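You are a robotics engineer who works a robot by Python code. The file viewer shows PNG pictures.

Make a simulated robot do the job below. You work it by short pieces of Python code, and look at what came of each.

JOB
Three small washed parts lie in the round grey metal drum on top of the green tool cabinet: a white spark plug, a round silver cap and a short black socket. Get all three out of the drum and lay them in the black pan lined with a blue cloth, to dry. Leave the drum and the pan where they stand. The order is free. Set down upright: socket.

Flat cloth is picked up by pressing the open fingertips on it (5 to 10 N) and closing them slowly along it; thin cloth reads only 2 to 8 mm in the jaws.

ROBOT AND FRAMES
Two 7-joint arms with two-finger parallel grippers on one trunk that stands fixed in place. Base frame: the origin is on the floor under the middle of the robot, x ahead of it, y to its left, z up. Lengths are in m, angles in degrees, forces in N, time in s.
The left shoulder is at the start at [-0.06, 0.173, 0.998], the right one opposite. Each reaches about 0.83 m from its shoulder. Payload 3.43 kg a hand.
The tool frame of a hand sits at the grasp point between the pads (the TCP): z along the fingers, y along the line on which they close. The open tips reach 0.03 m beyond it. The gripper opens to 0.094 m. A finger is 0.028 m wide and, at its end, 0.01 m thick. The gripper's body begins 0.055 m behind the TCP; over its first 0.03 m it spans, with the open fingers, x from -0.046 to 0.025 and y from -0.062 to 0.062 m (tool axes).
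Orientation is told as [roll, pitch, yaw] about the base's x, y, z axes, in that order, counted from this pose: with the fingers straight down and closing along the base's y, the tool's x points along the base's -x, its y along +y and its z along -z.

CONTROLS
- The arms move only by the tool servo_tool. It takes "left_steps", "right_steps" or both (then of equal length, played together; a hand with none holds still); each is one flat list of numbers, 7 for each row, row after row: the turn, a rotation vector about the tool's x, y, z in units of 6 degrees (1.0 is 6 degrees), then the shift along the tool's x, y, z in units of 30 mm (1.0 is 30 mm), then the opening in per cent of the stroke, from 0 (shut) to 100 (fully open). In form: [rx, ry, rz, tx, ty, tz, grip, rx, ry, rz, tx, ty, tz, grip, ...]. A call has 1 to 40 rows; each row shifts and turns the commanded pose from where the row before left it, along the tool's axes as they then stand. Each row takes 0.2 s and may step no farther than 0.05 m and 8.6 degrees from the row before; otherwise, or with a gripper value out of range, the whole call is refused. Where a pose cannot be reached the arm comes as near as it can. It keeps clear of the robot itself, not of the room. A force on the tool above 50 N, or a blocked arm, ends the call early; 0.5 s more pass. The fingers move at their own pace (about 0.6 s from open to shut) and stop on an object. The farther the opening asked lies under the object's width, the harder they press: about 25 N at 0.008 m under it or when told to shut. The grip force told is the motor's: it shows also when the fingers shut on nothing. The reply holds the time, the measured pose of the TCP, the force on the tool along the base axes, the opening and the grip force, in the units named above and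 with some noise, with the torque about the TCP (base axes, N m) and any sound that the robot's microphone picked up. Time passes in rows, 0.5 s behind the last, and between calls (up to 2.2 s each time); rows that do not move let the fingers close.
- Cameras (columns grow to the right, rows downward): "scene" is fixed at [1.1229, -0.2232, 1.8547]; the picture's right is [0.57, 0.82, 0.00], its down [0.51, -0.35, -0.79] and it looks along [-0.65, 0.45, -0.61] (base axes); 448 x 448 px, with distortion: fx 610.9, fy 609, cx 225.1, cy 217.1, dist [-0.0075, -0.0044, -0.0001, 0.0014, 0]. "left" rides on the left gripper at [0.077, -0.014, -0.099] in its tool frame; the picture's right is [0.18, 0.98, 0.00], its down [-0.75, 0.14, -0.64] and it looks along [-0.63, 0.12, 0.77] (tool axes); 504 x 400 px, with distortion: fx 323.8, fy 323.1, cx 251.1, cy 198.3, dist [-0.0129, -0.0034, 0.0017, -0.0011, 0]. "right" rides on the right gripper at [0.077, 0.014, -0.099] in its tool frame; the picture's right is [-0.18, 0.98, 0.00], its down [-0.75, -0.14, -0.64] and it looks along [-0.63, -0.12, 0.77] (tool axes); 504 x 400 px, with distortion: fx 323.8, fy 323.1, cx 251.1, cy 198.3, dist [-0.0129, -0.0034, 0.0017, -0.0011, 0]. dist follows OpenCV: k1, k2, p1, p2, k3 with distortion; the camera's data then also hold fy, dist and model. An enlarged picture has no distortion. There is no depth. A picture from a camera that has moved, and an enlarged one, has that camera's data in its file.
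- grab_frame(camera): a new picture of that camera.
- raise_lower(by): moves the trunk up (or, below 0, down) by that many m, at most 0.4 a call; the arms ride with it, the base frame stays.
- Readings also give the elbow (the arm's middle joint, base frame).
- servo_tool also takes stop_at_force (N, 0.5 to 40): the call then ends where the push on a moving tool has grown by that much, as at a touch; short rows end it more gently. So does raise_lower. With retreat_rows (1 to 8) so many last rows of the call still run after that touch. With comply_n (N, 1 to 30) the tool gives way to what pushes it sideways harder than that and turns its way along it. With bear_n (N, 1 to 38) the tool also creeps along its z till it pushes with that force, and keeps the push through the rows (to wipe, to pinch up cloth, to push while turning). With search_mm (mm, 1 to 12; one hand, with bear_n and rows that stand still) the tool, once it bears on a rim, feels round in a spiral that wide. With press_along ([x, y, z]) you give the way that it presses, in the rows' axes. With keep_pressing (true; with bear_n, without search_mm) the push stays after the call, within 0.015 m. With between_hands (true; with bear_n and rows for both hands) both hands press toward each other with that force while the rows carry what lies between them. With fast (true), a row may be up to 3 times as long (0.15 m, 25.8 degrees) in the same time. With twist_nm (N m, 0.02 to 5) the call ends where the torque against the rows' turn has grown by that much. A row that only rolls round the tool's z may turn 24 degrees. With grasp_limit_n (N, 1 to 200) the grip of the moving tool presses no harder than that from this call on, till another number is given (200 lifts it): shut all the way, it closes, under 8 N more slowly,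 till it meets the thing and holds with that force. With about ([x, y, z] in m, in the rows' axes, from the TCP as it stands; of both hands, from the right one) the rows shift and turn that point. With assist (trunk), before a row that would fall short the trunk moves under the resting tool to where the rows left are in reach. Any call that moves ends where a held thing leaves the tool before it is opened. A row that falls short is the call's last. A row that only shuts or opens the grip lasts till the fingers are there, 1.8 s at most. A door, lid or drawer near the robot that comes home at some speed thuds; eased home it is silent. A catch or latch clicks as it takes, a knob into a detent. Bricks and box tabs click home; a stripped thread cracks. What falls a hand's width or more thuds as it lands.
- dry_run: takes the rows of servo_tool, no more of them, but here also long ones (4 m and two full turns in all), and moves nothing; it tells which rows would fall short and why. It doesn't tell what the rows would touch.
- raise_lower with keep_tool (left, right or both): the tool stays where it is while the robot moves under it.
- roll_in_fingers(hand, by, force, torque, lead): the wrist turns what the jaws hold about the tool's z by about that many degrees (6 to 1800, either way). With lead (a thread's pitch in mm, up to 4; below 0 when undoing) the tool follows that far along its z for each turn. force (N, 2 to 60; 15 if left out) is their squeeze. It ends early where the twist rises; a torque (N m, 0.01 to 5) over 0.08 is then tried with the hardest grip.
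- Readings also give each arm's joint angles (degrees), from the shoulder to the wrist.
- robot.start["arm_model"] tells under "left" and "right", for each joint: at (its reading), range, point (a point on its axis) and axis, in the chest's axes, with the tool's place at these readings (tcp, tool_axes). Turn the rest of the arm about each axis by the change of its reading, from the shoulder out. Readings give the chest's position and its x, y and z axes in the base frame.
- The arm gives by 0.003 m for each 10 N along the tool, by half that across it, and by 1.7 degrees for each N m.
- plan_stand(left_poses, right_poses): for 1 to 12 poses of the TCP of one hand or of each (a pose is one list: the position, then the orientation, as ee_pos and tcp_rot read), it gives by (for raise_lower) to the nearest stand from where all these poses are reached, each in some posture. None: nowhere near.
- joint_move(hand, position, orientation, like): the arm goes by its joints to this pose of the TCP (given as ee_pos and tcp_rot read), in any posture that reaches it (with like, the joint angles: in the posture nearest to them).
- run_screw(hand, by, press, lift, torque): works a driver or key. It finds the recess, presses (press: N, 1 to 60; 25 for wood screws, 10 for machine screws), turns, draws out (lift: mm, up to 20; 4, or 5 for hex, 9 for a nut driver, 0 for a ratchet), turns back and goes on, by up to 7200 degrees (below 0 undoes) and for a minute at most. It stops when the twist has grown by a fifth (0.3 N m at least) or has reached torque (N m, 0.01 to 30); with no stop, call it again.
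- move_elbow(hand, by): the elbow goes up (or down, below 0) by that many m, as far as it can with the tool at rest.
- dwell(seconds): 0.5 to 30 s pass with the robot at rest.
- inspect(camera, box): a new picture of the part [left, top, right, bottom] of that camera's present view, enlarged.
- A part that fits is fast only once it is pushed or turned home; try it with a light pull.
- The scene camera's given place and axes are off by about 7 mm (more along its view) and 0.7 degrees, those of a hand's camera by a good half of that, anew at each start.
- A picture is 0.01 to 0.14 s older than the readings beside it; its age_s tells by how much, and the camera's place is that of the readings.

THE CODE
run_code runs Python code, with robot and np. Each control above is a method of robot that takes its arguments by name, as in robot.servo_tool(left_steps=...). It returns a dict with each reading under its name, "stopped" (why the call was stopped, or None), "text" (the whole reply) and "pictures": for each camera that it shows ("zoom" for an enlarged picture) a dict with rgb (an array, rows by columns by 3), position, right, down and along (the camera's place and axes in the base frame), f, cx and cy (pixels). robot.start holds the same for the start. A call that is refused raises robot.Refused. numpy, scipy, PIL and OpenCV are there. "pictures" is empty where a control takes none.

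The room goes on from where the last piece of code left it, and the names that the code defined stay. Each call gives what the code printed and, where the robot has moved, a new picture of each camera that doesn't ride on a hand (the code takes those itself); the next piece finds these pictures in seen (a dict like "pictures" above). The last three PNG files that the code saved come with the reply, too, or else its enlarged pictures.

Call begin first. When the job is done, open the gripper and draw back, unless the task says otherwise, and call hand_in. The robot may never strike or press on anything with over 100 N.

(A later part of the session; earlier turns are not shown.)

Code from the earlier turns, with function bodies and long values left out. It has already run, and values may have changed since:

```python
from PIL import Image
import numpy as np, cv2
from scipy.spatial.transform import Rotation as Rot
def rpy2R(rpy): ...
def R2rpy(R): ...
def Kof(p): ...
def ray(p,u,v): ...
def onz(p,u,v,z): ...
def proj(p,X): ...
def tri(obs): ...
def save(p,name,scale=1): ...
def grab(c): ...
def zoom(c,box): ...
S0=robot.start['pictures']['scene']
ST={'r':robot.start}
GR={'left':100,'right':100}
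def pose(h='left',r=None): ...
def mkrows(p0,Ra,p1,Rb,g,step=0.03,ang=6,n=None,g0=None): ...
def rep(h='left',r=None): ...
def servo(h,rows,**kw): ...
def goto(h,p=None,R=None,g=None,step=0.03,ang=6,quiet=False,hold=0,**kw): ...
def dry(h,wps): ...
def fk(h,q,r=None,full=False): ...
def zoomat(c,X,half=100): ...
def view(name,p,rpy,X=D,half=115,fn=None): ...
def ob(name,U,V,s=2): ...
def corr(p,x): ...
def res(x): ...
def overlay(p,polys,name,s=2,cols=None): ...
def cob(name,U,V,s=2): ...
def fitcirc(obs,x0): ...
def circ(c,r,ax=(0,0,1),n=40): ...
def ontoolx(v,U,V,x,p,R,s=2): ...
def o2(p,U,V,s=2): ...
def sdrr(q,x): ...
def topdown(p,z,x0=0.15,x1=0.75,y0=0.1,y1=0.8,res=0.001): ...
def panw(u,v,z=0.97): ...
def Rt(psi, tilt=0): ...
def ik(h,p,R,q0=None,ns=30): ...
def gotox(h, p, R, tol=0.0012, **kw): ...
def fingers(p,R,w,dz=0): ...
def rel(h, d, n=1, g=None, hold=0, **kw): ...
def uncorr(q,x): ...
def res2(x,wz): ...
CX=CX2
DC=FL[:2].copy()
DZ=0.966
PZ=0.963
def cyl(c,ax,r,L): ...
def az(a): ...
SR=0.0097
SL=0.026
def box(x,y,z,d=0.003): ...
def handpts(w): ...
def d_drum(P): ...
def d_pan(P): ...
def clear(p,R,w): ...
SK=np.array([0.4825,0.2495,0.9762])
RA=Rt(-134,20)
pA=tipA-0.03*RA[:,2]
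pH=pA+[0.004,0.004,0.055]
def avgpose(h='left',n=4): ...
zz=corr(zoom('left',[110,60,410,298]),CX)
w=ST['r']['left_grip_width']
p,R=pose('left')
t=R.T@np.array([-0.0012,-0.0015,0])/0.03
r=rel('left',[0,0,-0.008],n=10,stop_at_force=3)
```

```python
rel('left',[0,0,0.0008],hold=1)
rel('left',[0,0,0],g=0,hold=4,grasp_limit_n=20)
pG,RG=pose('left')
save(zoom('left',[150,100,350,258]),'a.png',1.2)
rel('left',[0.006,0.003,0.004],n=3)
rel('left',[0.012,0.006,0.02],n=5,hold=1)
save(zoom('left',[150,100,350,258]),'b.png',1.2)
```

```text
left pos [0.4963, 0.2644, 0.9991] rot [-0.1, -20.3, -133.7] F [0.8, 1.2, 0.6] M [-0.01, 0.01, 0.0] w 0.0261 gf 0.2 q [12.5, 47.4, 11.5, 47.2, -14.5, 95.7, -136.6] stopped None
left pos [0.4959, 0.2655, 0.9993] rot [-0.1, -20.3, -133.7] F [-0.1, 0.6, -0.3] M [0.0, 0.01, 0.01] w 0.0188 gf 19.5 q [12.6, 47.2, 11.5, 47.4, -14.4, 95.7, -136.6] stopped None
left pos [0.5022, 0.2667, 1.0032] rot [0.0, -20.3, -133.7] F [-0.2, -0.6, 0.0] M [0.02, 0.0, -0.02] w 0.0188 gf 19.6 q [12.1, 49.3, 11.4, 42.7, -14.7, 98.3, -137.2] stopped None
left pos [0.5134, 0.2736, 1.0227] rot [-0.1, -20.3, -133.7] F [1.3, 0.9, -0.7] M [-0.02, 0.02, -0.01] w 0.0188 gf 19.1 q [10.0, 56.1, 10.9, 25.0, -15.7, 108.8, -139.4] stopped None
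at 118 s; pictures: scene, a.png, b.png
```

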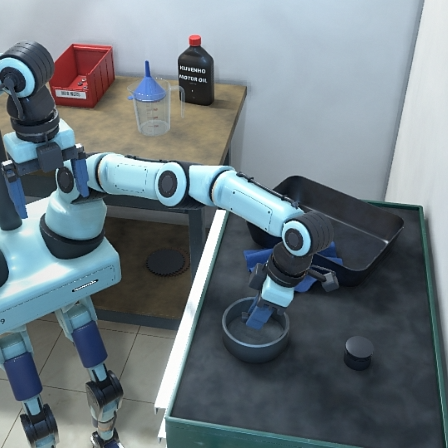

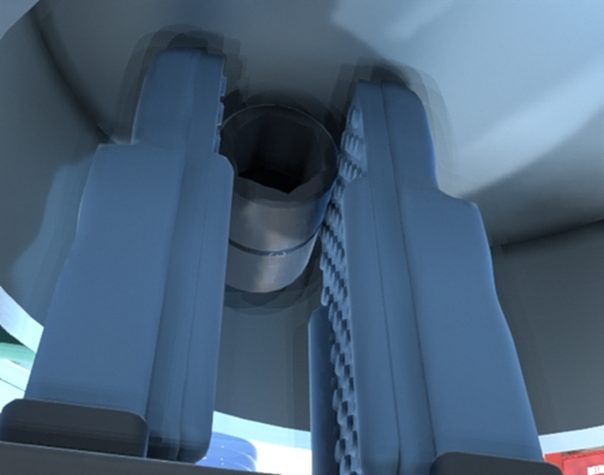

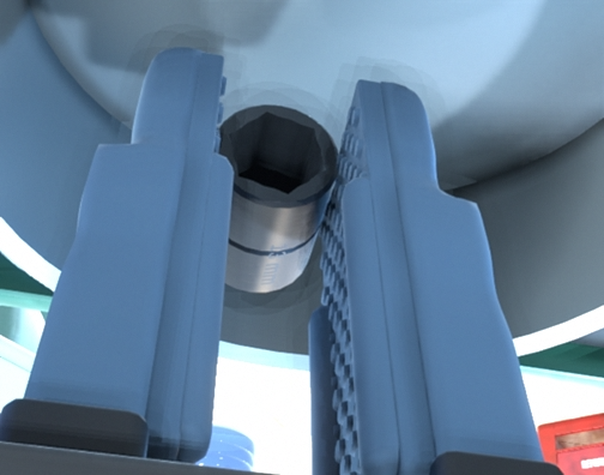

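```python
def tippose(tip,R): return np.array(tip)-0.03*R[:,2],R
def cl(p,R,w): return {k:tuple(map(float,v)) for k,v in clear(p,R,w).items()}
SK2=np.array([*(DC+0.016*az(46)[:2]),0.9762])
for th in (40,43,45):
    R=Rt(46,th);tip=SK2.copy();tip[2]=DZ+0.001+0.014*np.sin(np.radians(th));print(th,cl(*tippose(tip,R),0.032))
tipG=pG+0.03*RG[:,2];print('tip at grasp',tipG)
tipB=SK2+az(-134)*0.010;tipB[2]=tipG[2]
RB=Rt(46,20.3)
wps=[tippose([0.507,0.262,1.025],Rt(-134,5)),tippose([0.507,0.262,1.025],Rt(-44,5)),tippose([0.512,0.262,1.025],Rt(46,5)),tippose(tipB+[0,0,0.04],RB),tippose(tipB,RB)]
r=dry('left',wps)
if 'every row' in r['text']:
    for p,R in wps[:4]:
        r=goto('left',p,R,step=0.008,ang=5)
        if r['stopped']: break
    save(zoom('left',[150,100,350,258]),'b.png',1.2)
```

```text
40 {'tip': (17.7, 178.7, 1.0), 'fing': (11.1, 177.7, 22.4), 'body': (19.0, 158.7, 59.0), 'cam': (49.0, 248.8, 28.9)}
43 {'tip': (18.1, 178.7, 1.0), 'fing': (8.9, 178.4, 21.5), 'body': (15.7, 160.8, 55.7), 'cam': (49.1, 251.2, 21.1)}
45 {'tip': (18.3, 178.7, 1.0), 'fing': (7.4, 178.9, 20.8), 'body': (13.3, 162.2, 53.3), 'cam': (49.5, 252.7, 15.8)}
tip at grasp [0.4887 0.258  0.9712]
18 rows: every row is in reach
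left pos [0.5091, 0.264, 1.0557] rot [0.3, -5.0, -134.2] F [0.4, 0.0, -1.1] M [0.0, -0.01, -0.01] w 0.0188 gf 20.0 q [6.1, 38.4, 8.9, 53.9, -21.8, 87.8, -132.8] stopped None
left pos [0.5036, 0.2629, 1.0549] rot [0.1, -4.9, -44.0] F [0.8, 0.2, 0.4] M [-0.01, -0.03, 0.01] w 0.0188 gf 19.3 q [-2.3, 31.3, -6.9, 66.5, -13.1, 74.1, -46.0] stopped None
left pos [0.5106, 0.2593, 1.0557] rot [0.1, -5.0, 46.1] F [0.0, 0.3, -0.4] M [-0.02, 0.03, -0.01] w 0.0188 gf 19.6 q [-16.0, 34.8, -26.2, 65.2, -8.7, 73.3, 42.0] stopped None
left pos [0.5131, 0.2587, 1.0396] rot [0.1, -20.6, 46.1] F [-0.4, 0.5, 0.4] M [-0.01, 0.03, -0.02] w 0.0188 gf 19.2 q [-26.8, 30.6, -33.0, 82.5, -22.3, 53.1, 54.4] stopped None
at 129 s; pictures: scene, b.png
```

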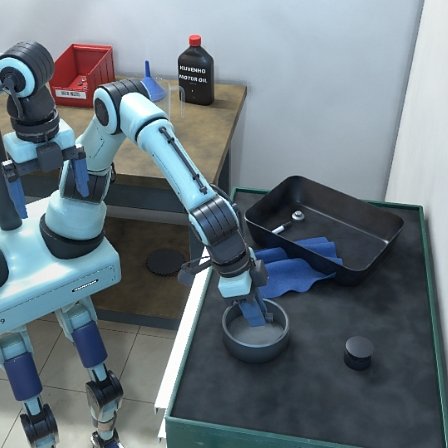

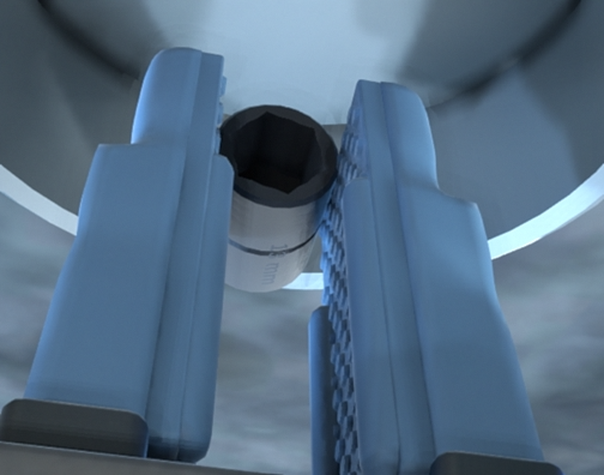

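```python
pB,_=tippose(tipB,RB);print(pB)
r=goto('left',pB+[0,0,0.008],RB,step=0.004,stop_at_force=3)
if not r['stopped']: r=goto('left',pB+[0,0,-0.004],RB,step=0.0008,stop_at_force=3)
p,R=pose('left');print(p-pB)
if r['stopped'] and p[2]-pB[2]<0.003:
    servo('left',[[0,0,0,0,0,0,g] for g in (14,18,21,24,27,30,33,33,33)]);GR['left']=33;rep()
    Zb=corr(zoom('left',[150,100,350,258]),CX);overlay(Zb,cyl(SK2,az(46),SR,SL),'a.png',2)
    rel('left',[-0.002,-0.002,0.05],n=8,hold=1)
    Zb2=corr(zoomat('left',SK2,80),CX);overlay(Zb2,cyl(SK2,az(46),SR,SL),'b.png',2)
```

```text
[0.513  0.2578 0.9993]
left pos [0.5139, 0.2578, 1.0069] rot [0.0, -20.2, 45.9] F [-0.2, -0.2, -0.5] M [-0.02, 0.04, 0.01] w 0.0188 gf 19.6 q [-25.3, 32.8, -32.8, 85.2, -21.9, 48.3, 55.0] stopped None
left pos [0.5148, 0.2565, 0.9996] rot [0.1, -20.2, 45.9] F [-0.3, 0.1, 0.5] M [0.0, -0.03, 0.01] w 0.0188 gf 19.0 q [-25.2, 33.4, -32.8, 85.8, -22.0, 47.1, 55.4] stopped stopped in row 14 (left hand): the force on the tool changed by as much as was asked; the commanded pose now lies on the row's line, as far along as the tool got
[ 0.0018 -0.0013  0.0003]
left pos [0.5162, 0.2577, 0.999] rot [0.1, -20.2, 45.9] F [-0.1, 0.1, -0.1] M [-0.02, 0.0, -0.02] w 0.0311 gf 0.0 q [-25.0, 33.4, -32.8, 85.7, -21.9, 47.2, 55.3] stopped None
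left pos [0.5124, 0.2557, 1.0514] rot [0.0, -20.2, 45.8] F [-0.5, -0.3, 0.3] M [0.0, 0.02, 0.03] w 0.0311 gf 0.1 q [-27.2, 29.9, -32.7, 81.6, -22.1, 54.9, 53.8] stopped None
at 139 s; pictures: scene, a.png, b.png
```

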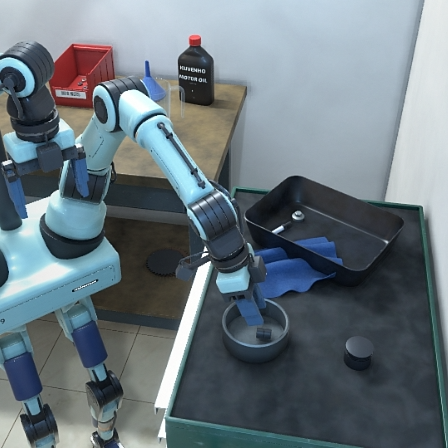

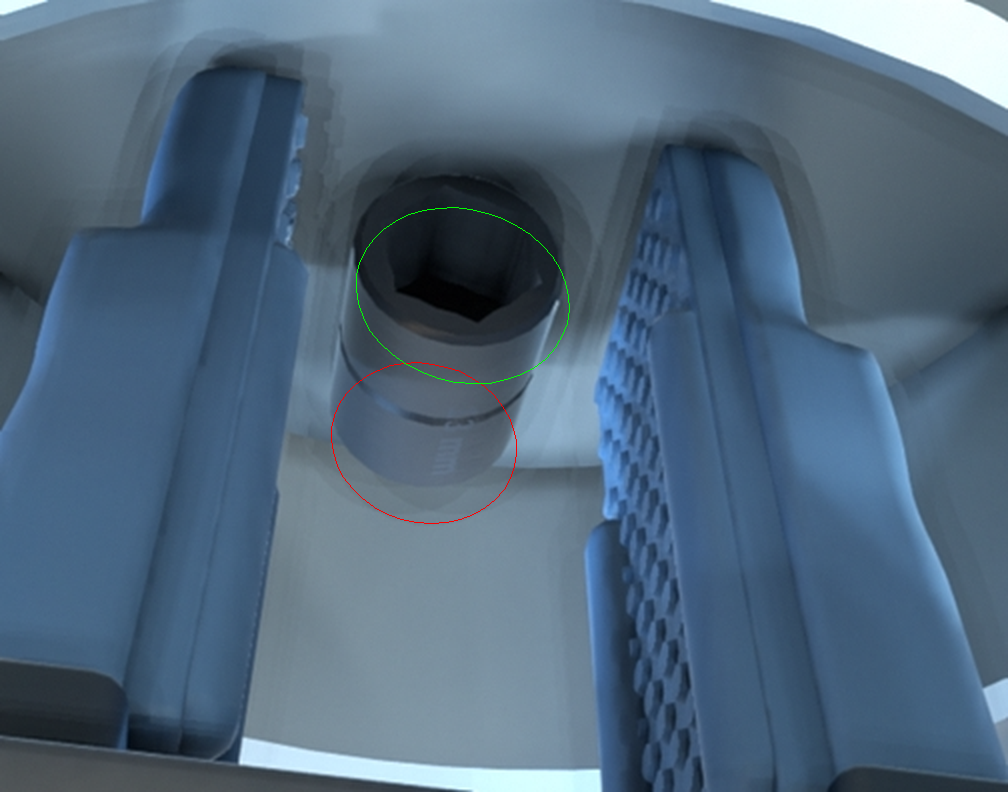

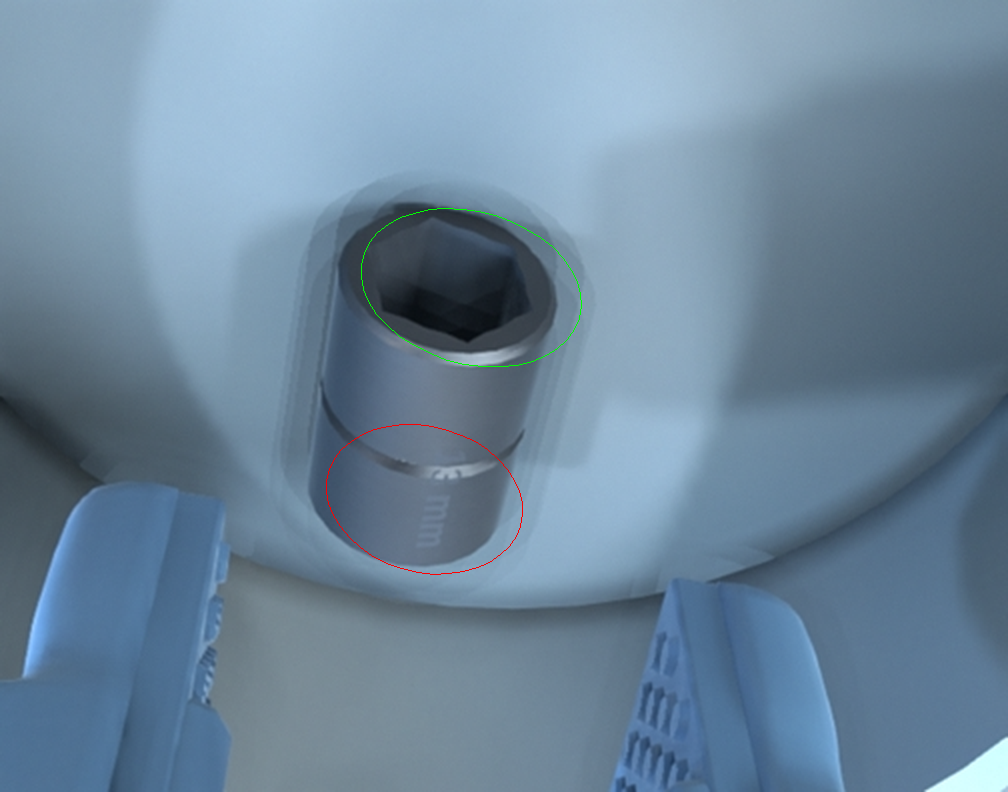

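```python
ims=[]
SK2=np.array([0.5282,0.2705,0.9762])
VS=[]
for p,R in [([0.527,0.27,1.075],Rt(100,0)),([0.527,0.27,1.075],Rt(0,0)),([0.527,0.27,1.075],Rt(46,0))]:
    goto('left',p,R,hold=3,step=0.01)
    zz=corr(zoomat('left',SK2,45),CX);VS.append(zz);overlay(zz,cyl(SK2,az(46),SR,SL),'t.png',1.3);ims.append(Image.open('t.png').copy())
M=Image.new('RGB',(1310,1030));[M.paste(im,(655*(i%2),515*(i//2))) for i,im in enumerate(ims)];M.save('a.png')
import os;os.remove('t.png')
```

```text
left pos [0.5275, 0.2703, 1.073] rot [0.0, -0.1, 100.2] F [-0.7, 1.3, 0.0] M [-0.02, 0.02, -0.02] w 0.0311 gf 0.1 q [-14.0, 42.8, -34.2, 48.1, 3.6, 86.4, 88.6] stopped None
left pos [0.5273, 0.2703, 1.075] rot [-0.1, -0.2, 0.3] F [-0.1, -0.3, -0.1] M [-0.01, 0.01, 0.01] w 0.0311 gf 0.0 q [-6.3, 40.4, -15.6, 47.9, -9.4, 86.8, -5.7] stopped None
left pos [0.5259, 0.2694, 1.0759] rot [0.0, 0.0, 45.5] F [-0.6, -0.4, 0.0] M [-0.01, 0.02, 0.02] w 0.0311 gf 0.0 q [-9.8, 41.1, -23.5, 48.1, -4.2, 86.5, 37.4] stopped None
at 148 s; pictures: scene, a.png
```

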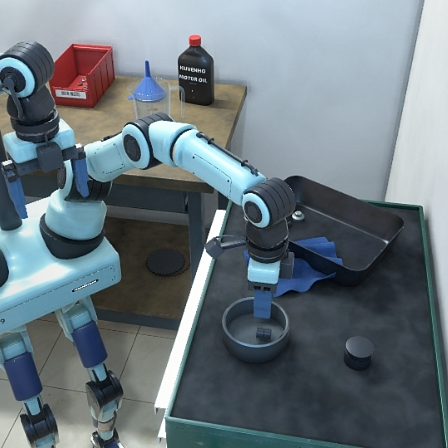

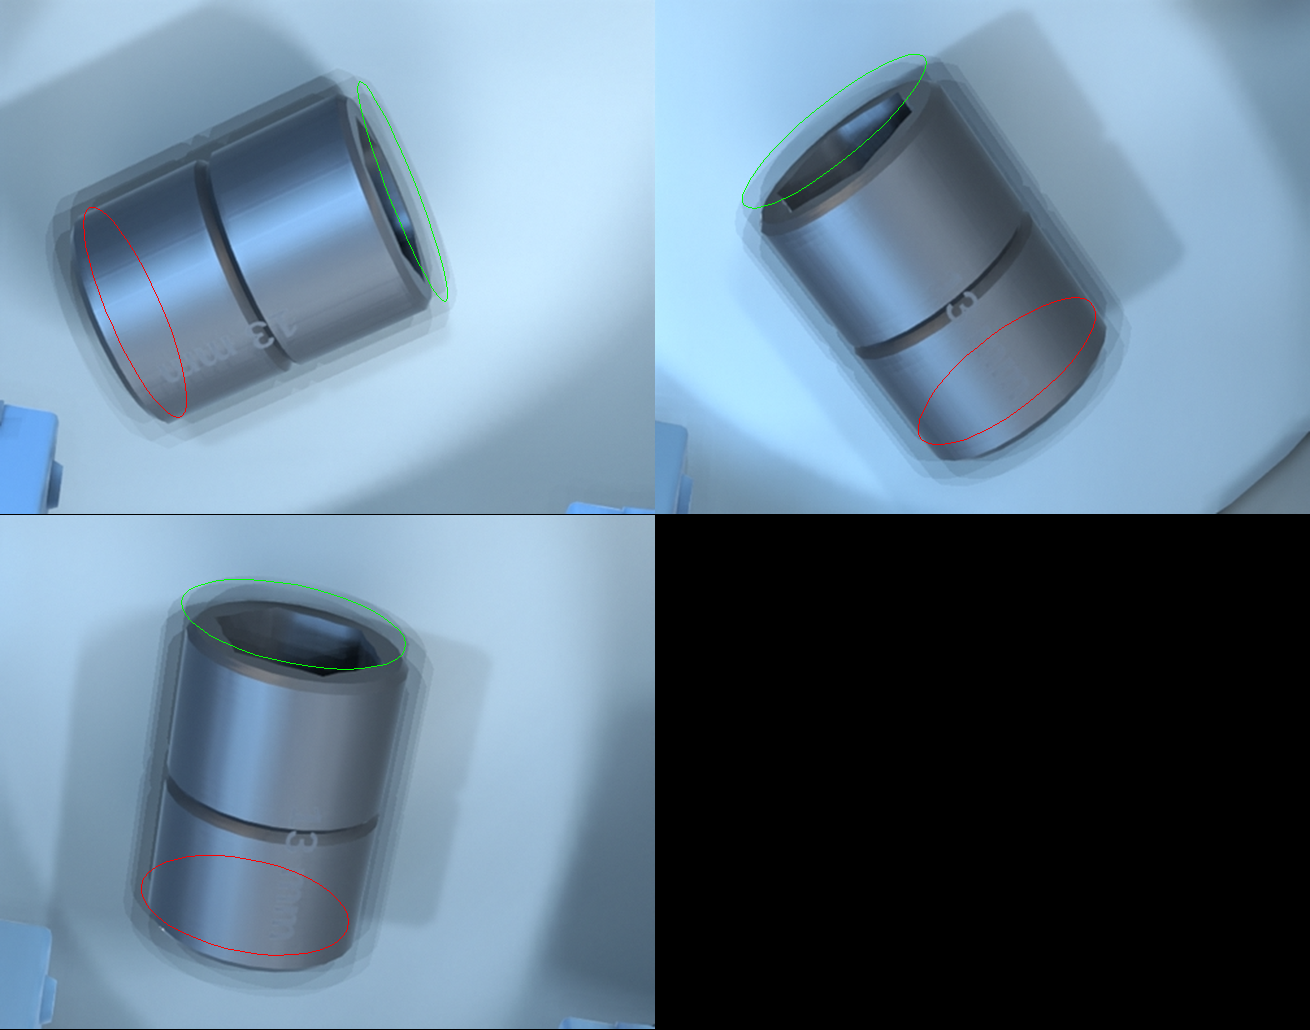

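```python
SK2=np.array([0.5294,0.2717,0.9762])
TH1=42
RC=Rt(46,TH1);tipC=SK2+az(-134)*0.0003;tipC[2]=DZ+0.001+0.014*np.sin(np.radians(TH1))
pC,_=tippose(tipC,RC);print(pC,cl(pC,RC,0.031))
wps=[tippose(tipC+[0,0,0.06],RC),(pC+[0,0,0.03],RC),(pC,RC)]
r=dry('left',wps)
goto('left',*wps[0],step=0.008,ang=5)
goto('left',*wps[1],step=0.005,stop_at_force=4,hold=2)
zz=corr(zoom('left',[130,60,390,266]),CX);p,R=pose('left');w=ST['r']['left_grip_width']
overlay(zz,fingers(p,R,w)+fingers(pC,RC,w)+cyl(SK2,az(46),SR,0.025),'a.png',1.5)
save(zoom('scene',[150,235,310,395]),'b.png',2)
P,RR,pts=fk('left',ST['r']['left_joint angles'],full=True);print(np.array(pts))
```

```text
[0.5152 0.257  0.9987] {'tip': (16.3, 180.7, 1.0), 'fing': (9.2, 180.1, 21.8), 'body': (16.8, 161.6, 56.8), 'cam': (48.3, 251.9, 23.7)}
5 rows: every row is in reach
left pos [0.5156, 0.257, 1.0589] rot [-0.1, -42.0, 46.0] F [0.2, 0.3, 0.2] M [0.03, 0.0, 0.02] w 0.0311 gf 0.1 q [-45.6, 30.8, -49.0, 97.2, -48.3, 37.4, 81.7] stopped None
left pos [0.5146, 0.2584, 1.0273] rot [-0.1, -42.0, 46.0] F [0.5, -0.8, -0.4] M [0.01, -0.01, 0.02] w 0.0311 gf 0.0 q [-44.7, 34.2, -50.1, 99.6, -49.5, 32.4, 85.7] stopped None
[[-0.0309  0.1191  0.9112]
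 [-0.0209  0.1733  1.0594]
 [ 0.0237  0.1648  1.1449]
 [ 0.1591  0.1464  1.3278]
 [ 0.2566  0.1486  1.299 ]
 [ 0.4181  0.1591  1.1776]
 [ 0.4509  0.1926  1.1255]]
at 152 s; pictures: scene, a.png, b.png
```

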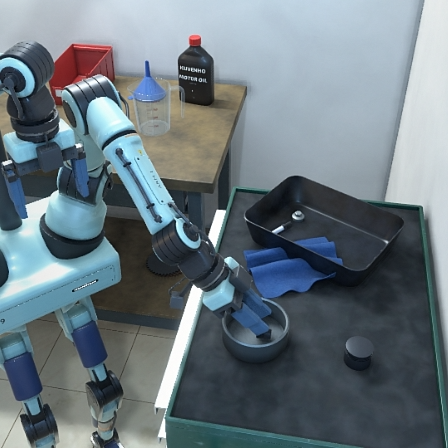

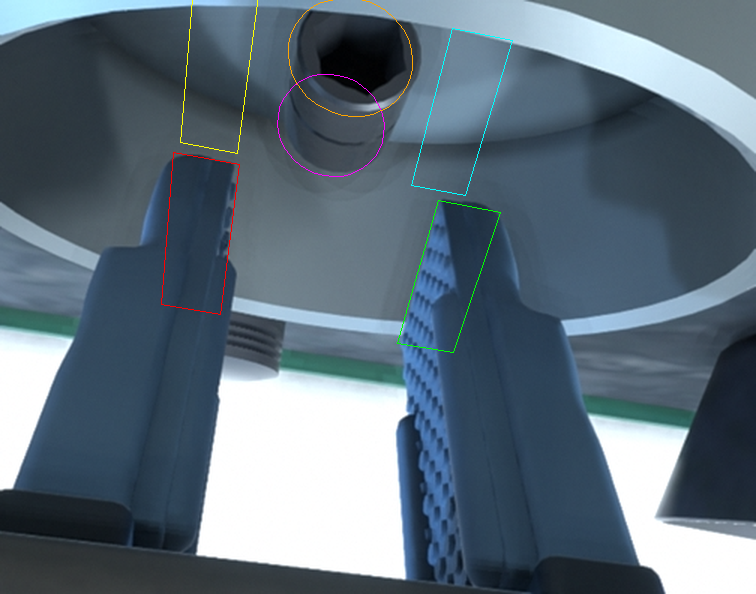

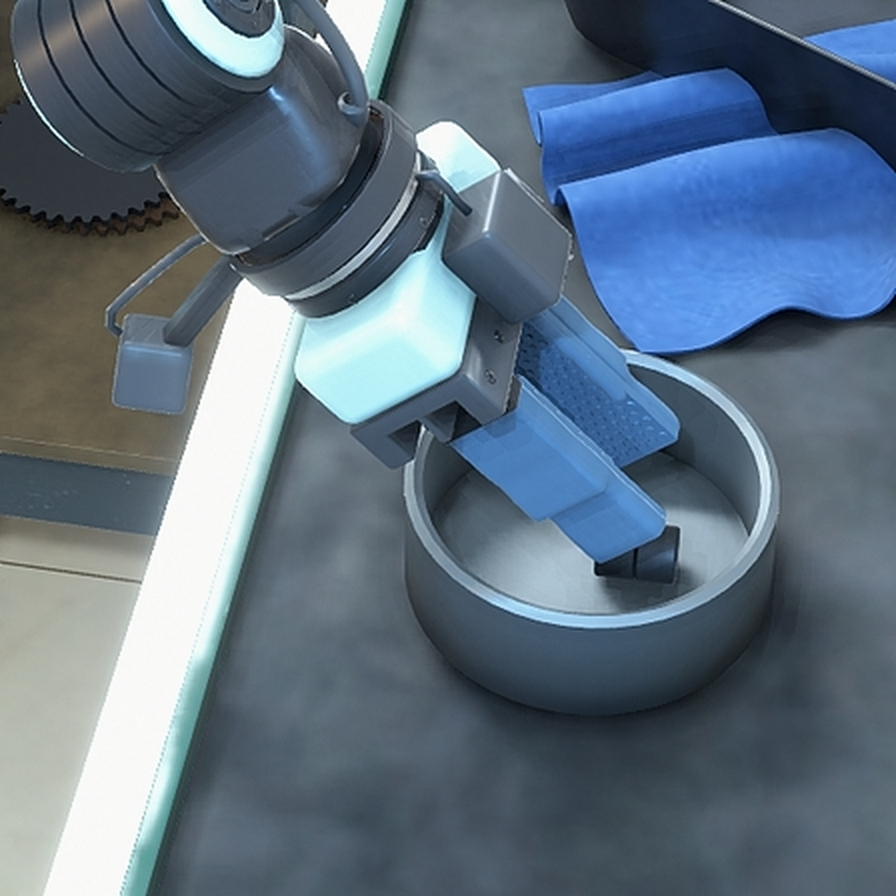

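```python
r=goto('left',pC+[0,0,0.008],RC,step=0.004,stop_at_force=3)
if not r['stopped']: r=goto('left',pC+[0,0,-0.004],RC,step=0.0008,stop_at_force=3)
p,R=pose('left');print(p-pC,'along a',(p-pC)@az(46),'n',(p-pC)@az(136))
P,RR=fk('left',ST['r']['left_joint angles']);print('fk',P-pC)
zz=corr(zoom('left',[130,90,390,296]),CX)
overlay(zz,fingers(p,R,w)+cyl(SK2,az(46),SR,0.025),'a.png',1.5)
save(zoom('scene',[215,290,300,375]),'b.png',2)
```

```text
left pos [0.5142, 0.2568, 1.0075] rot [-0.1, -42.0, 46.5] F [-0.3, -0.6, 0.5] M [0.02, 0.02, 0.01] w 0.0311 gf 0.1 q [-44.3, 37.0, -51.0, 100.7, -50.0, 29.7, 88.7] stopped None
left pos [0.5157, 0.2556, 0.9976] rot [0.3, -41.9, 45.8] F [0.1, 0.3, 1.0] M [-0.01, -0.01, -0.02] w 0.0311 gf 0.0 q [-43.9, 38.3, -51.1, 100.9, -50.3, 28.4, 89.4] stopped stopped in row 17 (left hand): the force on the tool changed by as much as was asked; the commanded pose now lies on the row's line, as far along as the tool got
[ 0.0005 -0.0014 -0.0011] along a -0.0007242722699747998 n -0.0013290444997503608
fk [-0.0005 -0.001  -0.0026]
at 158 s; pictures: scene, a.png, b.png
```

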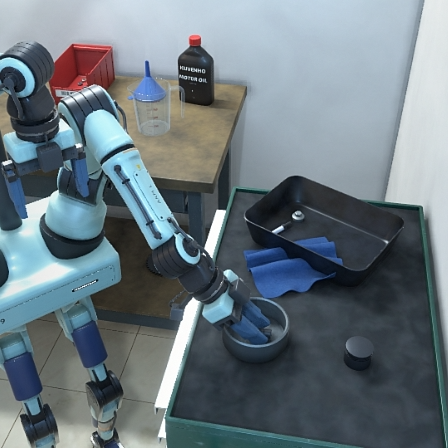

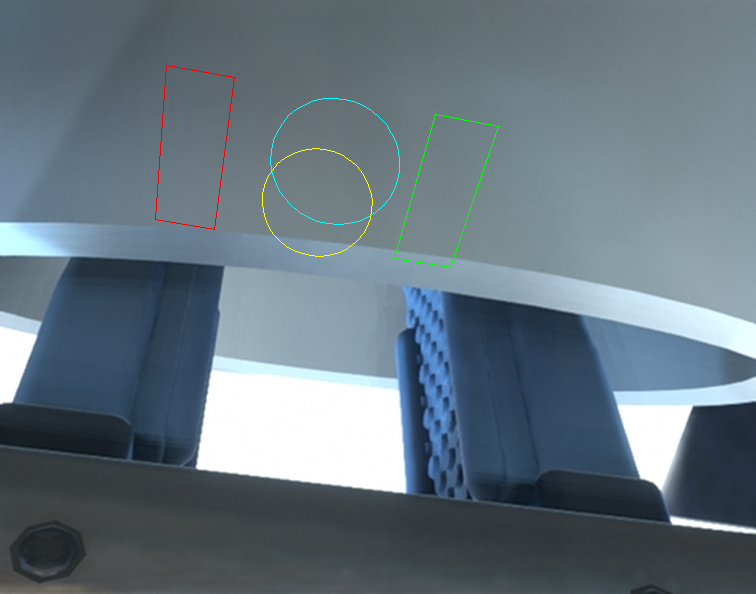

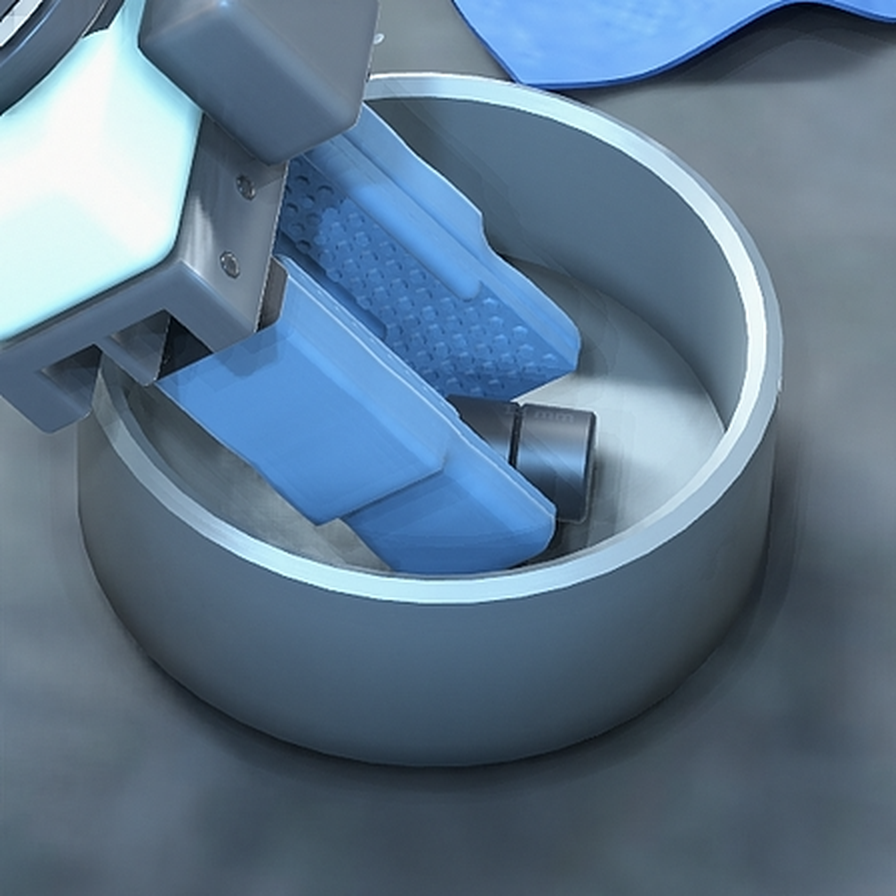

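```python
d=az(136)*0.001+az(46)*0.0005+np.array([0,0,0.0007])
rel('left',d,hold=1)
servo('left',[[0,0,0,0,0,0,g] for g in (28,24,20)],grasp_limit_n=24)
rel('left',[0,0,0],g=0,hold=4)
pG2,RG2=pose('left')
save(zoom('scene',[215,290,300,375]),'a.png',1.5)
rel('left',[0,0,0.006],n=3)
rel('left',[0,0,0.05],n=8,hold=2)
Zh=corr(zoom('left',[170,110,330,236]),CX);ph,Rh=pose('left')
Sloc=RG2.T@(SK2-pG2);Sloc[1]=0;Sax=RG2.T@az(-134);print(Sloc,Sax)
overlay(Zh,cyl(ph+Rh@Sloc,Rh@Sax,SR,0.025),'b.png',1.5)
u,v=proj(S0,ph+Rh@Sloc)[0];save(zoom('scene',[int(u-38),int(v-38),int(u+38),int(v+38)]),'c.png',1.5)
```

```text
left pos [0.5154, 0.256, 0.999] rot [0.3, -41.9, 45.8] F [0.1, 0.3, 0.0] M [0.01, -0.01, 0.03] w 0.0311 gf 0.0 q [-43.8, 38.2, -51.1, 101.0, -50.3, 28.3, 89.3] stopped None
left pos [0.5155, 0.2562, 0.999] rot [0.3, -41.9, 45.8] F [0.5, 0.3, -0.1] M [0.0, 0.0, 0.01] w 0.0186 gf 22.7 q [-43.8, 38.2, -51.1, 101.0, -50.3, 28.3, 89.2] stopped None
left pos [0.5159, 0.2566, 1.0026] rot [0.3, -41.9, 45.8] F [0.2, -0.6, -0.4] M [-0.02, -0.01, -0.02] w 0.0186 gf 22.9 q [-43.9, 37.4, -50.9, 100.7, -50.1, 29.2, 88.4] stopped None
left pos [0.5162, 0.2568, 1.0541] rot [0.4, -41.8, 45.7] F [0.2, -0.4, -0.5] M [0.0, 0.02, -0.02] w 0.0186 gf 22.5 q [-45.4, 31.5, -49.2, 97.2, -47.8, 37.0, 81.6] stopped None
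[-0.0003  0.      0.0309] [ 0.7443  0.     -0.6678]
at 164 s; pictures: scene, a.png, b.png, c.png
```

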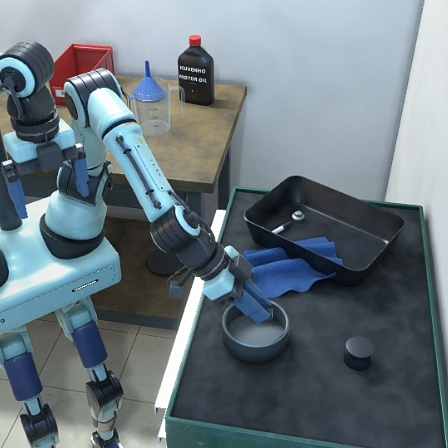

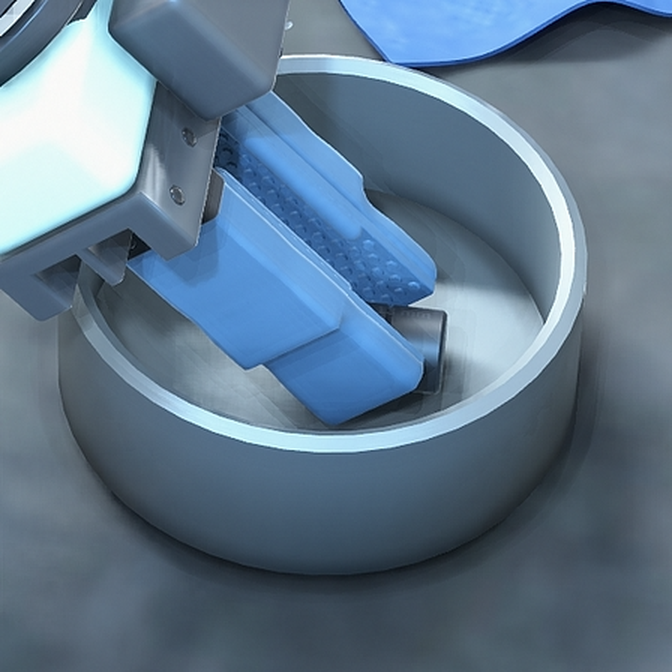

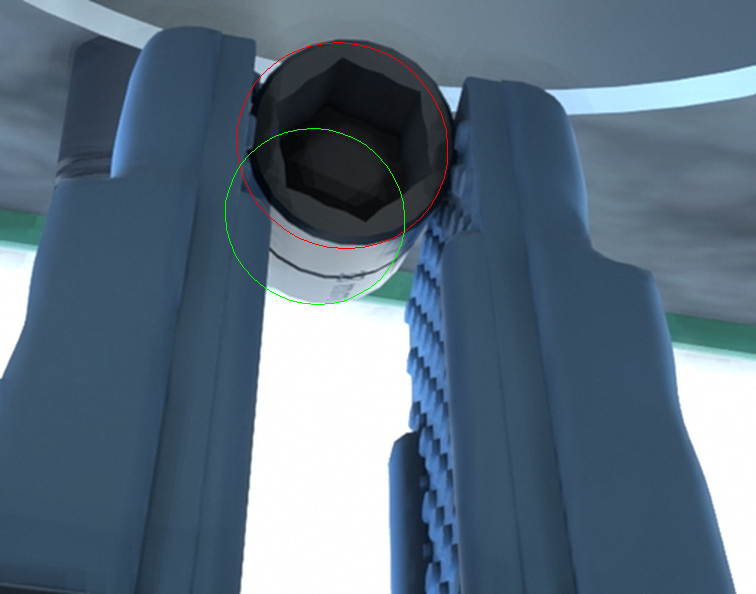

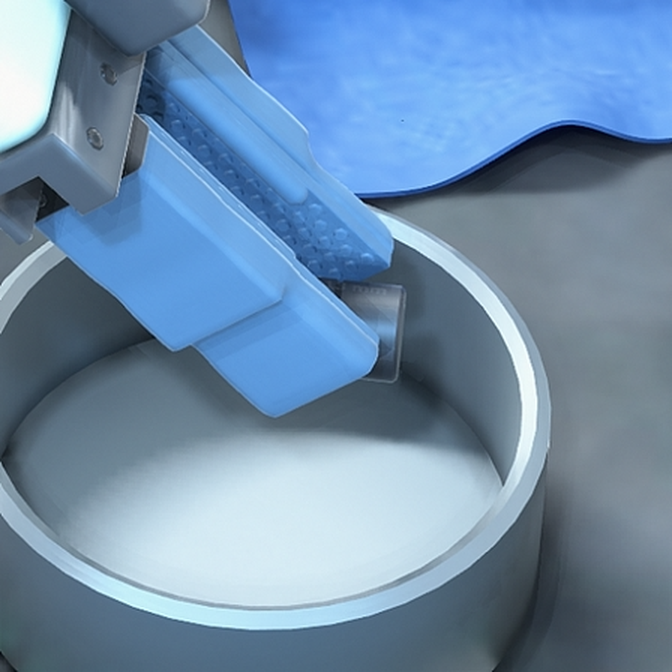

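```python
TH2=np.degrees(np.arctan2(Sax[0],-Sax[2]));print(TH2)
SP=np.array([0.345,0.600,PZ+0.0125])
def spose(S,R): return np.array(S)-R@Sloc,R
for psi in (-80,-90,-100):
    RP=Rt(psi,-TH2);pP,_=spose(SP,RP);print(psi,RP@Sax,pP,cl(pP,RP,0.032))
    wps=[spose([0.52,0.27,1.09],Rt(46,20)),spose([0.47,0.32,1.09],Rt(10,0)),spose([0.39,0.44,1.09],Rt(-45,0)),spose([0.345,0.56,1.09],Rt(psi,-15)),spose(SP+[0,0,0.10],RP),spose(SP,RP)]
    dry('left',wps)
```

```text
48.09961096281602
-80 [0. 0. 1.] [0.349  0.5775 0.9963] {'tip': (282.3, 27.4, -0.1), 'fing': (240.3, 51.1, 18.5), 'body': (143.8, 17.0, 32.8), 'cam': (243.6, 108.7, 133.1)}
16 rows: every row is in reach
-90 [ 0. -0.  1.] [0.345  0.5772 0.9963] {'tip': (279.8, 23.3, -0.1), 'fing': (239.7, 45.2, 18.5), 'body': (154.3, 13.6, 32.8), 'cam': (253.0, 103.8, 133.1)}
17 rows: every row is in reach
-100 [ 0. -0.  1.] [0.341  0.5775 0.9963] {'tip': (278.6, 19.7, -0.1), 'fing': (242.2, 39.2, 18.5), 'body': (171.4, 10.4, 32.8), 'cam': (265.9, 99.8, 133.1)}
17 rows: every row is in reach
at 164 s; pictures: scene
```

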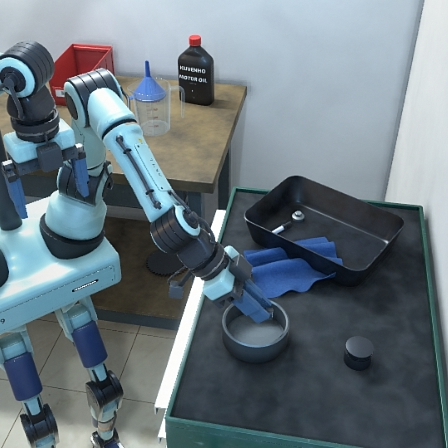

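```python
psi=-86;RP=Rt(psi,-TH2);SP=np.array([0.347,0.601,PZ+0.0125])
wps=[spose([0.52,0.27,1.08],Rt(46,20)),spose([0.47,0.32,1.08],Rt(10,0)),spose([0.39,0.44,1.08],Rt(-45,0)),spose([0.345,0.56,1.08],Rt(psi,-15)),spose(SP+[0,0,0.09],RP)]
for p,R in wps:
    r=goto('left',p,R,step=0.015,ang=4.5)
    if r['stopped'] or ST['r']['left_grip_width']<0.017: break
else:
    gotox('left',spose(SP+[0,0,0.04],RP)[0],RP,step=0.008)
Zh=corr(zoom('left',[170,110,330,236]),CX);ph,Rh=pose('left');print('axis',Rh@Sax)
overlay(Zh,cyl(ph+Rh@Sloc,Rh@Sax,SR,0.025),'b.png',1.5)
save(grab('left'),'a.png',1.5)
save(zoom('scene',[235,140,365,270]),'c.png',2)
```

```text
left pos [0.5097, 0.2613, 1.1085] rot [-0.2, -20.2, 46.0] F [-0.1, 0.5, -0.8] M [0.01, 0.0, -0.03] w 0.0186 gf 22.5 q [-28.5, 27.4, -33.2, 74.2, -21.1, 64.2, 50.2] stopped None
left pos [0.4707, 0.3199, 1.1113] rot [0.1, 0.0, 10.0] F [-0.3, 0.8, 0.6] M [0.0, 0.04, 0.0] w 0.0186 gf 22.6 q [-7.9, 28.6, -22.3, 59.6, -8.4, 85.9, -1.9] stopped None
left pos [0.3887, 0.4417, 1.1101] rot [-0.1, -0.1, -44.8] F [0.0, 0.0, -0.5] M [0.01, 0.02, -0.02] w 0.0186 gf 22.4 q [9.8, 17.2, -16.7, 69.0, -11.4, 82.4, -70.3] stopped None
left pos [0.3475, 0.5513, 1.1116] rot [-0.1, 15.1, -86.2] F [-0.5, -0.5, -0.5] M [-0.01, 0.04, 0.0] w 0.0186 gf 22.8 q [19.3, 15.8, -15.9, 68.7, -23.4, 74.1, -118.0] stopped None
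left pos [0.349, 0.5788, 1.0861] rot [0.2, 48.1, -86.0] F [-0.2, 1.2, 0.2] M [-0.01, -0.01, -0.05] w 0.0186 gf 22.7 q [6.4, 14.3, -23.2, 91.7, -67.2, 56.9, -80.8] stopped None
left pos [0.35, 0.5765, 1.0366] rot [0.2, 48.0, -85.9] F [0.0, 0.6, -0.2] M [-0.04, 0.01, 0.02] w 0.0186 gf 22.7 q [7.5, 18.2, -24.4, 95.8, -70.7, 51.8, -72.8] stopped None
axis [-0.0024  0.0016  1.    ]
at 179 s; pictures: scene, b.png, a.png, c.png
```

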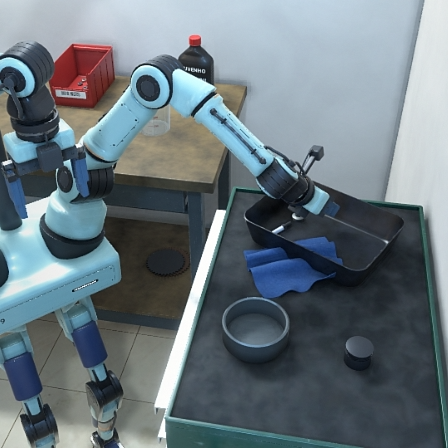

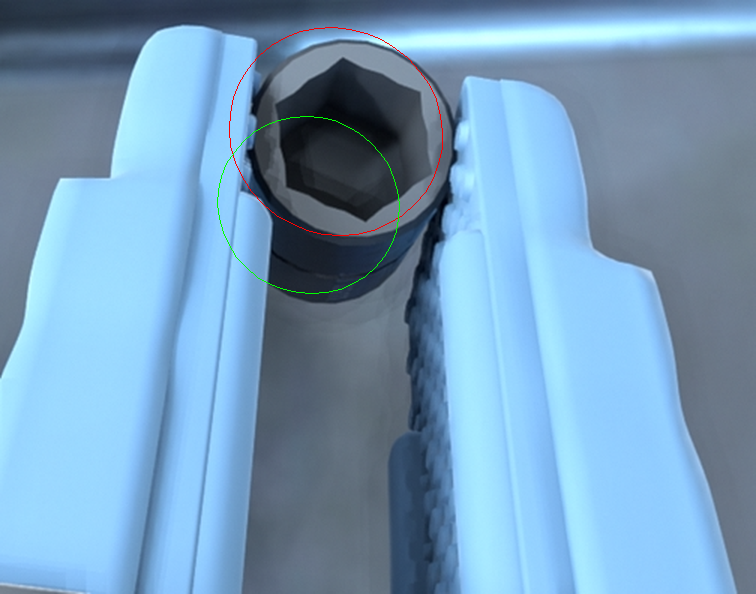

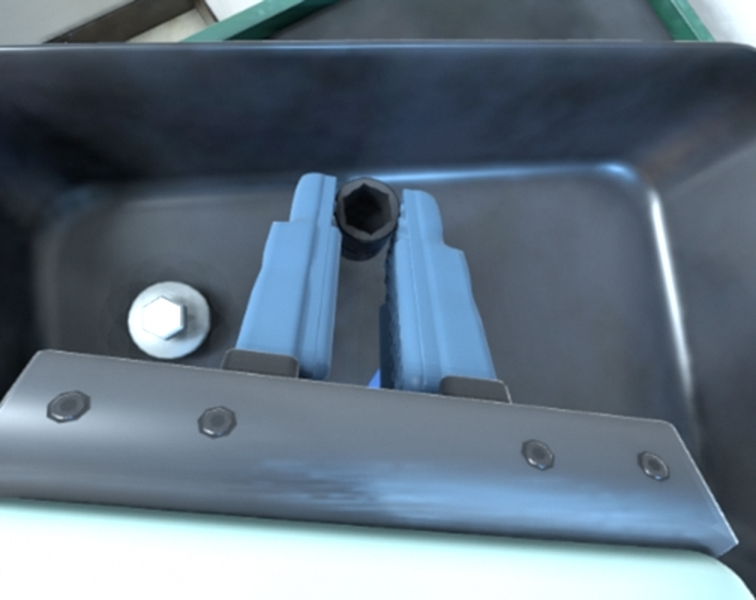

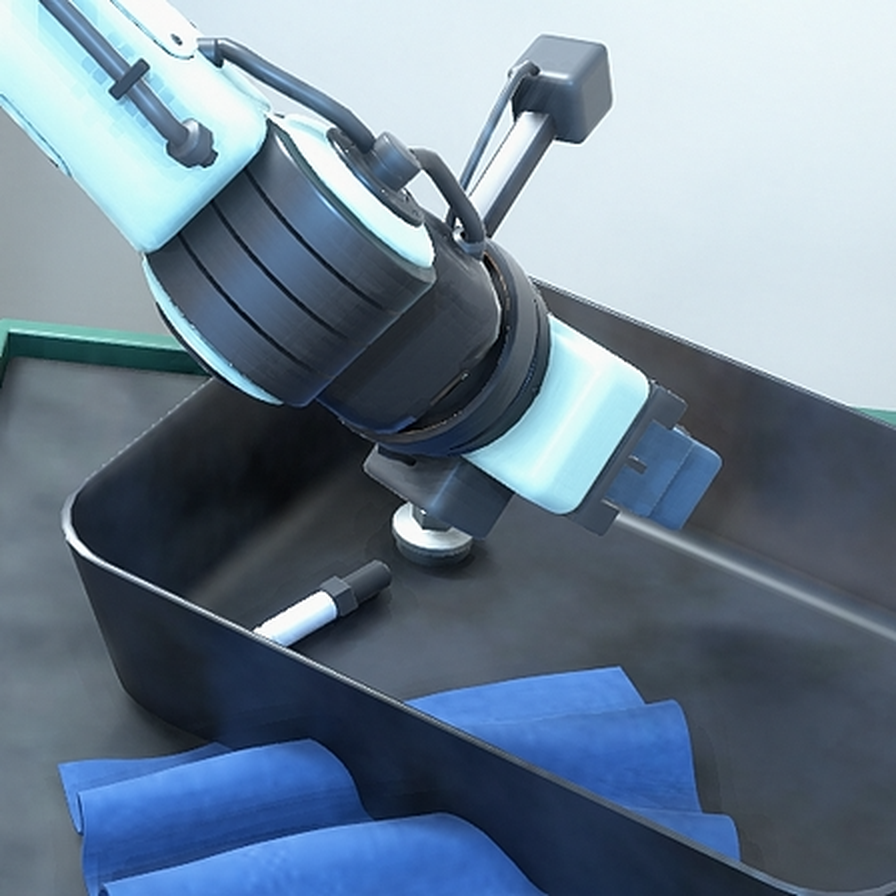

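```python
pP,_=spose(SP,RP)
r=goto('left',pP+[0,0,0.008],RP,step=0.004,stop_at_force=3)
if not r['stopped']: r=goto('left',pP+[0,0,-0.005],RP,step=0.0007,stop_at_force=2.5)
p,R=pose('left');print(p-pP,'axis',R@Sax)
save(zoom('left',[170,110,330,236]),'b.png',1.5)
save(zoom('scene',[255,165,355,265]),'c.png',2)
```

```text
left pos [0.3484, 0.5769, 1.0041] rot [0.2, 48.0, -85.9] F [0.3, -0.3, 0.5] M [0.0, -0.02, 0.0] w 0.0186 gf 22.7 q [8.6, 21.3, -25.4, 97.7, -73.3, 48.3, -67.7] stopped None
left pos [0.3492, 0.5801, 0.9985] rot [-0.3, 48.4, -86.4] F [0.4, 0.1, 0.3] M [0.01, -0.02, -0.03] w 0.0186 gf 22.4 q [8.7, 22.2, -25.7, 97.8, -74.0, 48.0, -66.7] stopped stopped in row 13 (left hand): the force on the tool changed by as much as was asked; the commanded pose now lies on the row's line, as far along as the tool got
[0.0006 0.0018 0.0022] axis [ 0.0038 -0.005   1.    ]
at 184 s; pictures: scene, b.png, c.png
```

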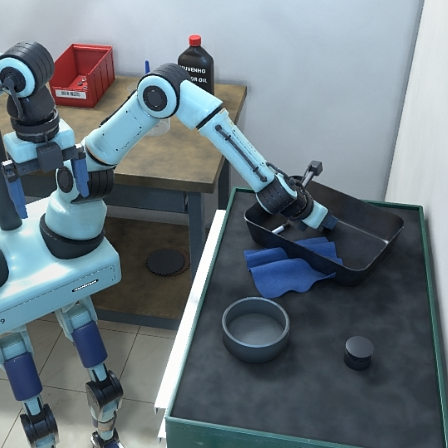

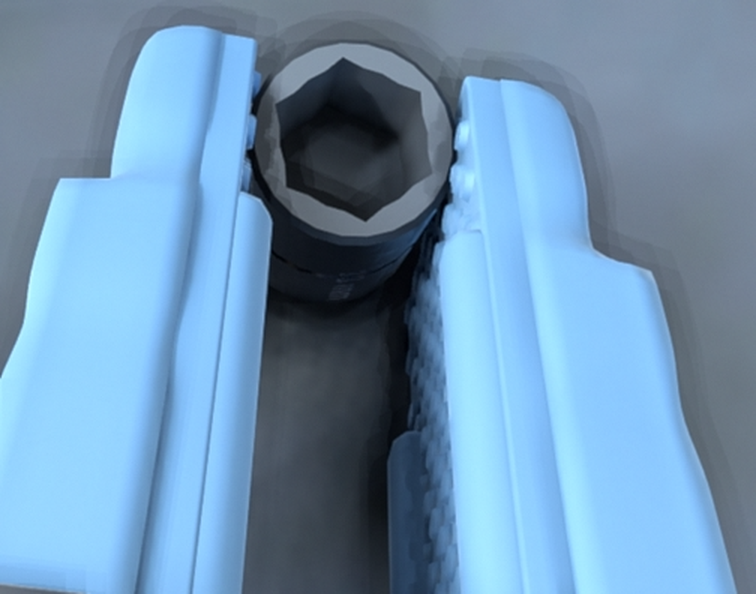

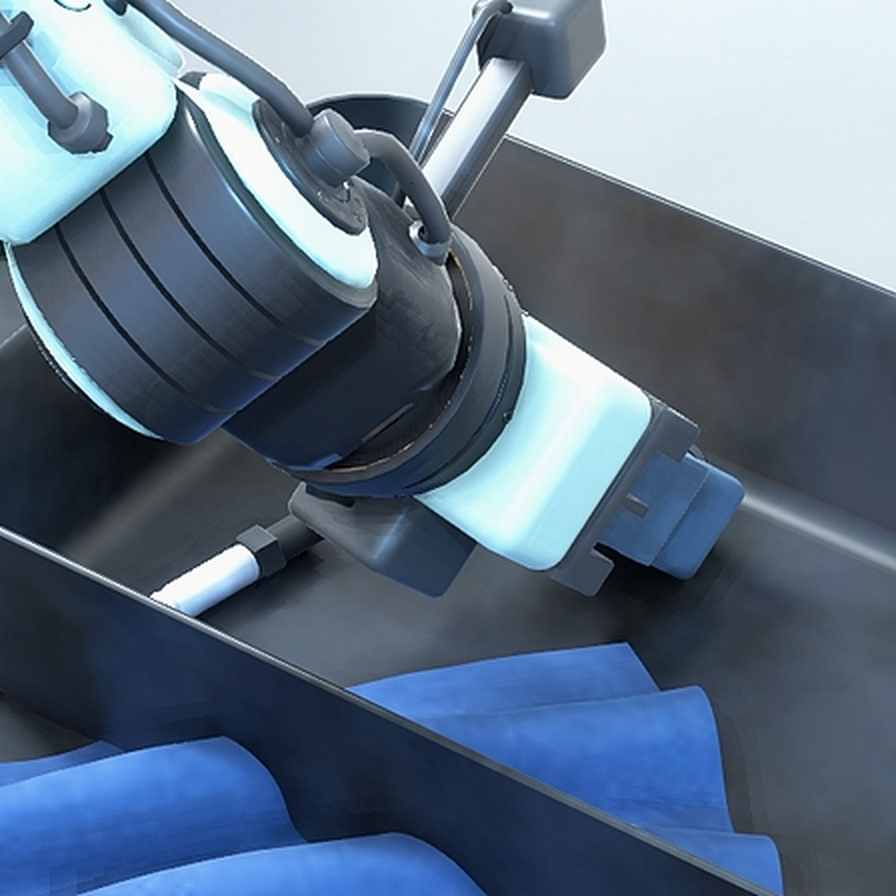

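```python
servo('left',[[0,0,0,0,0,0,g] for g in (12,15,18,21,24,27,30,33,36,36,36)]);GR['left']=36;rep()
save(zoom('left',[150,100,350,258]),'b.png',1.5)
```

```text
left pos [0.3492, 0.5801, 0.9985] rot [-0.3, 48.4, -86.4] F [0.7, -0.6, 0.9] M [0.01, 0.0, 0.0] w 0.0335 gf 0.0 q [8.7, 22.2, -25.7, 97.8, -73.9, 48.0, -66.8] stopped None
at 187 s; pictures: scene, b.png
```

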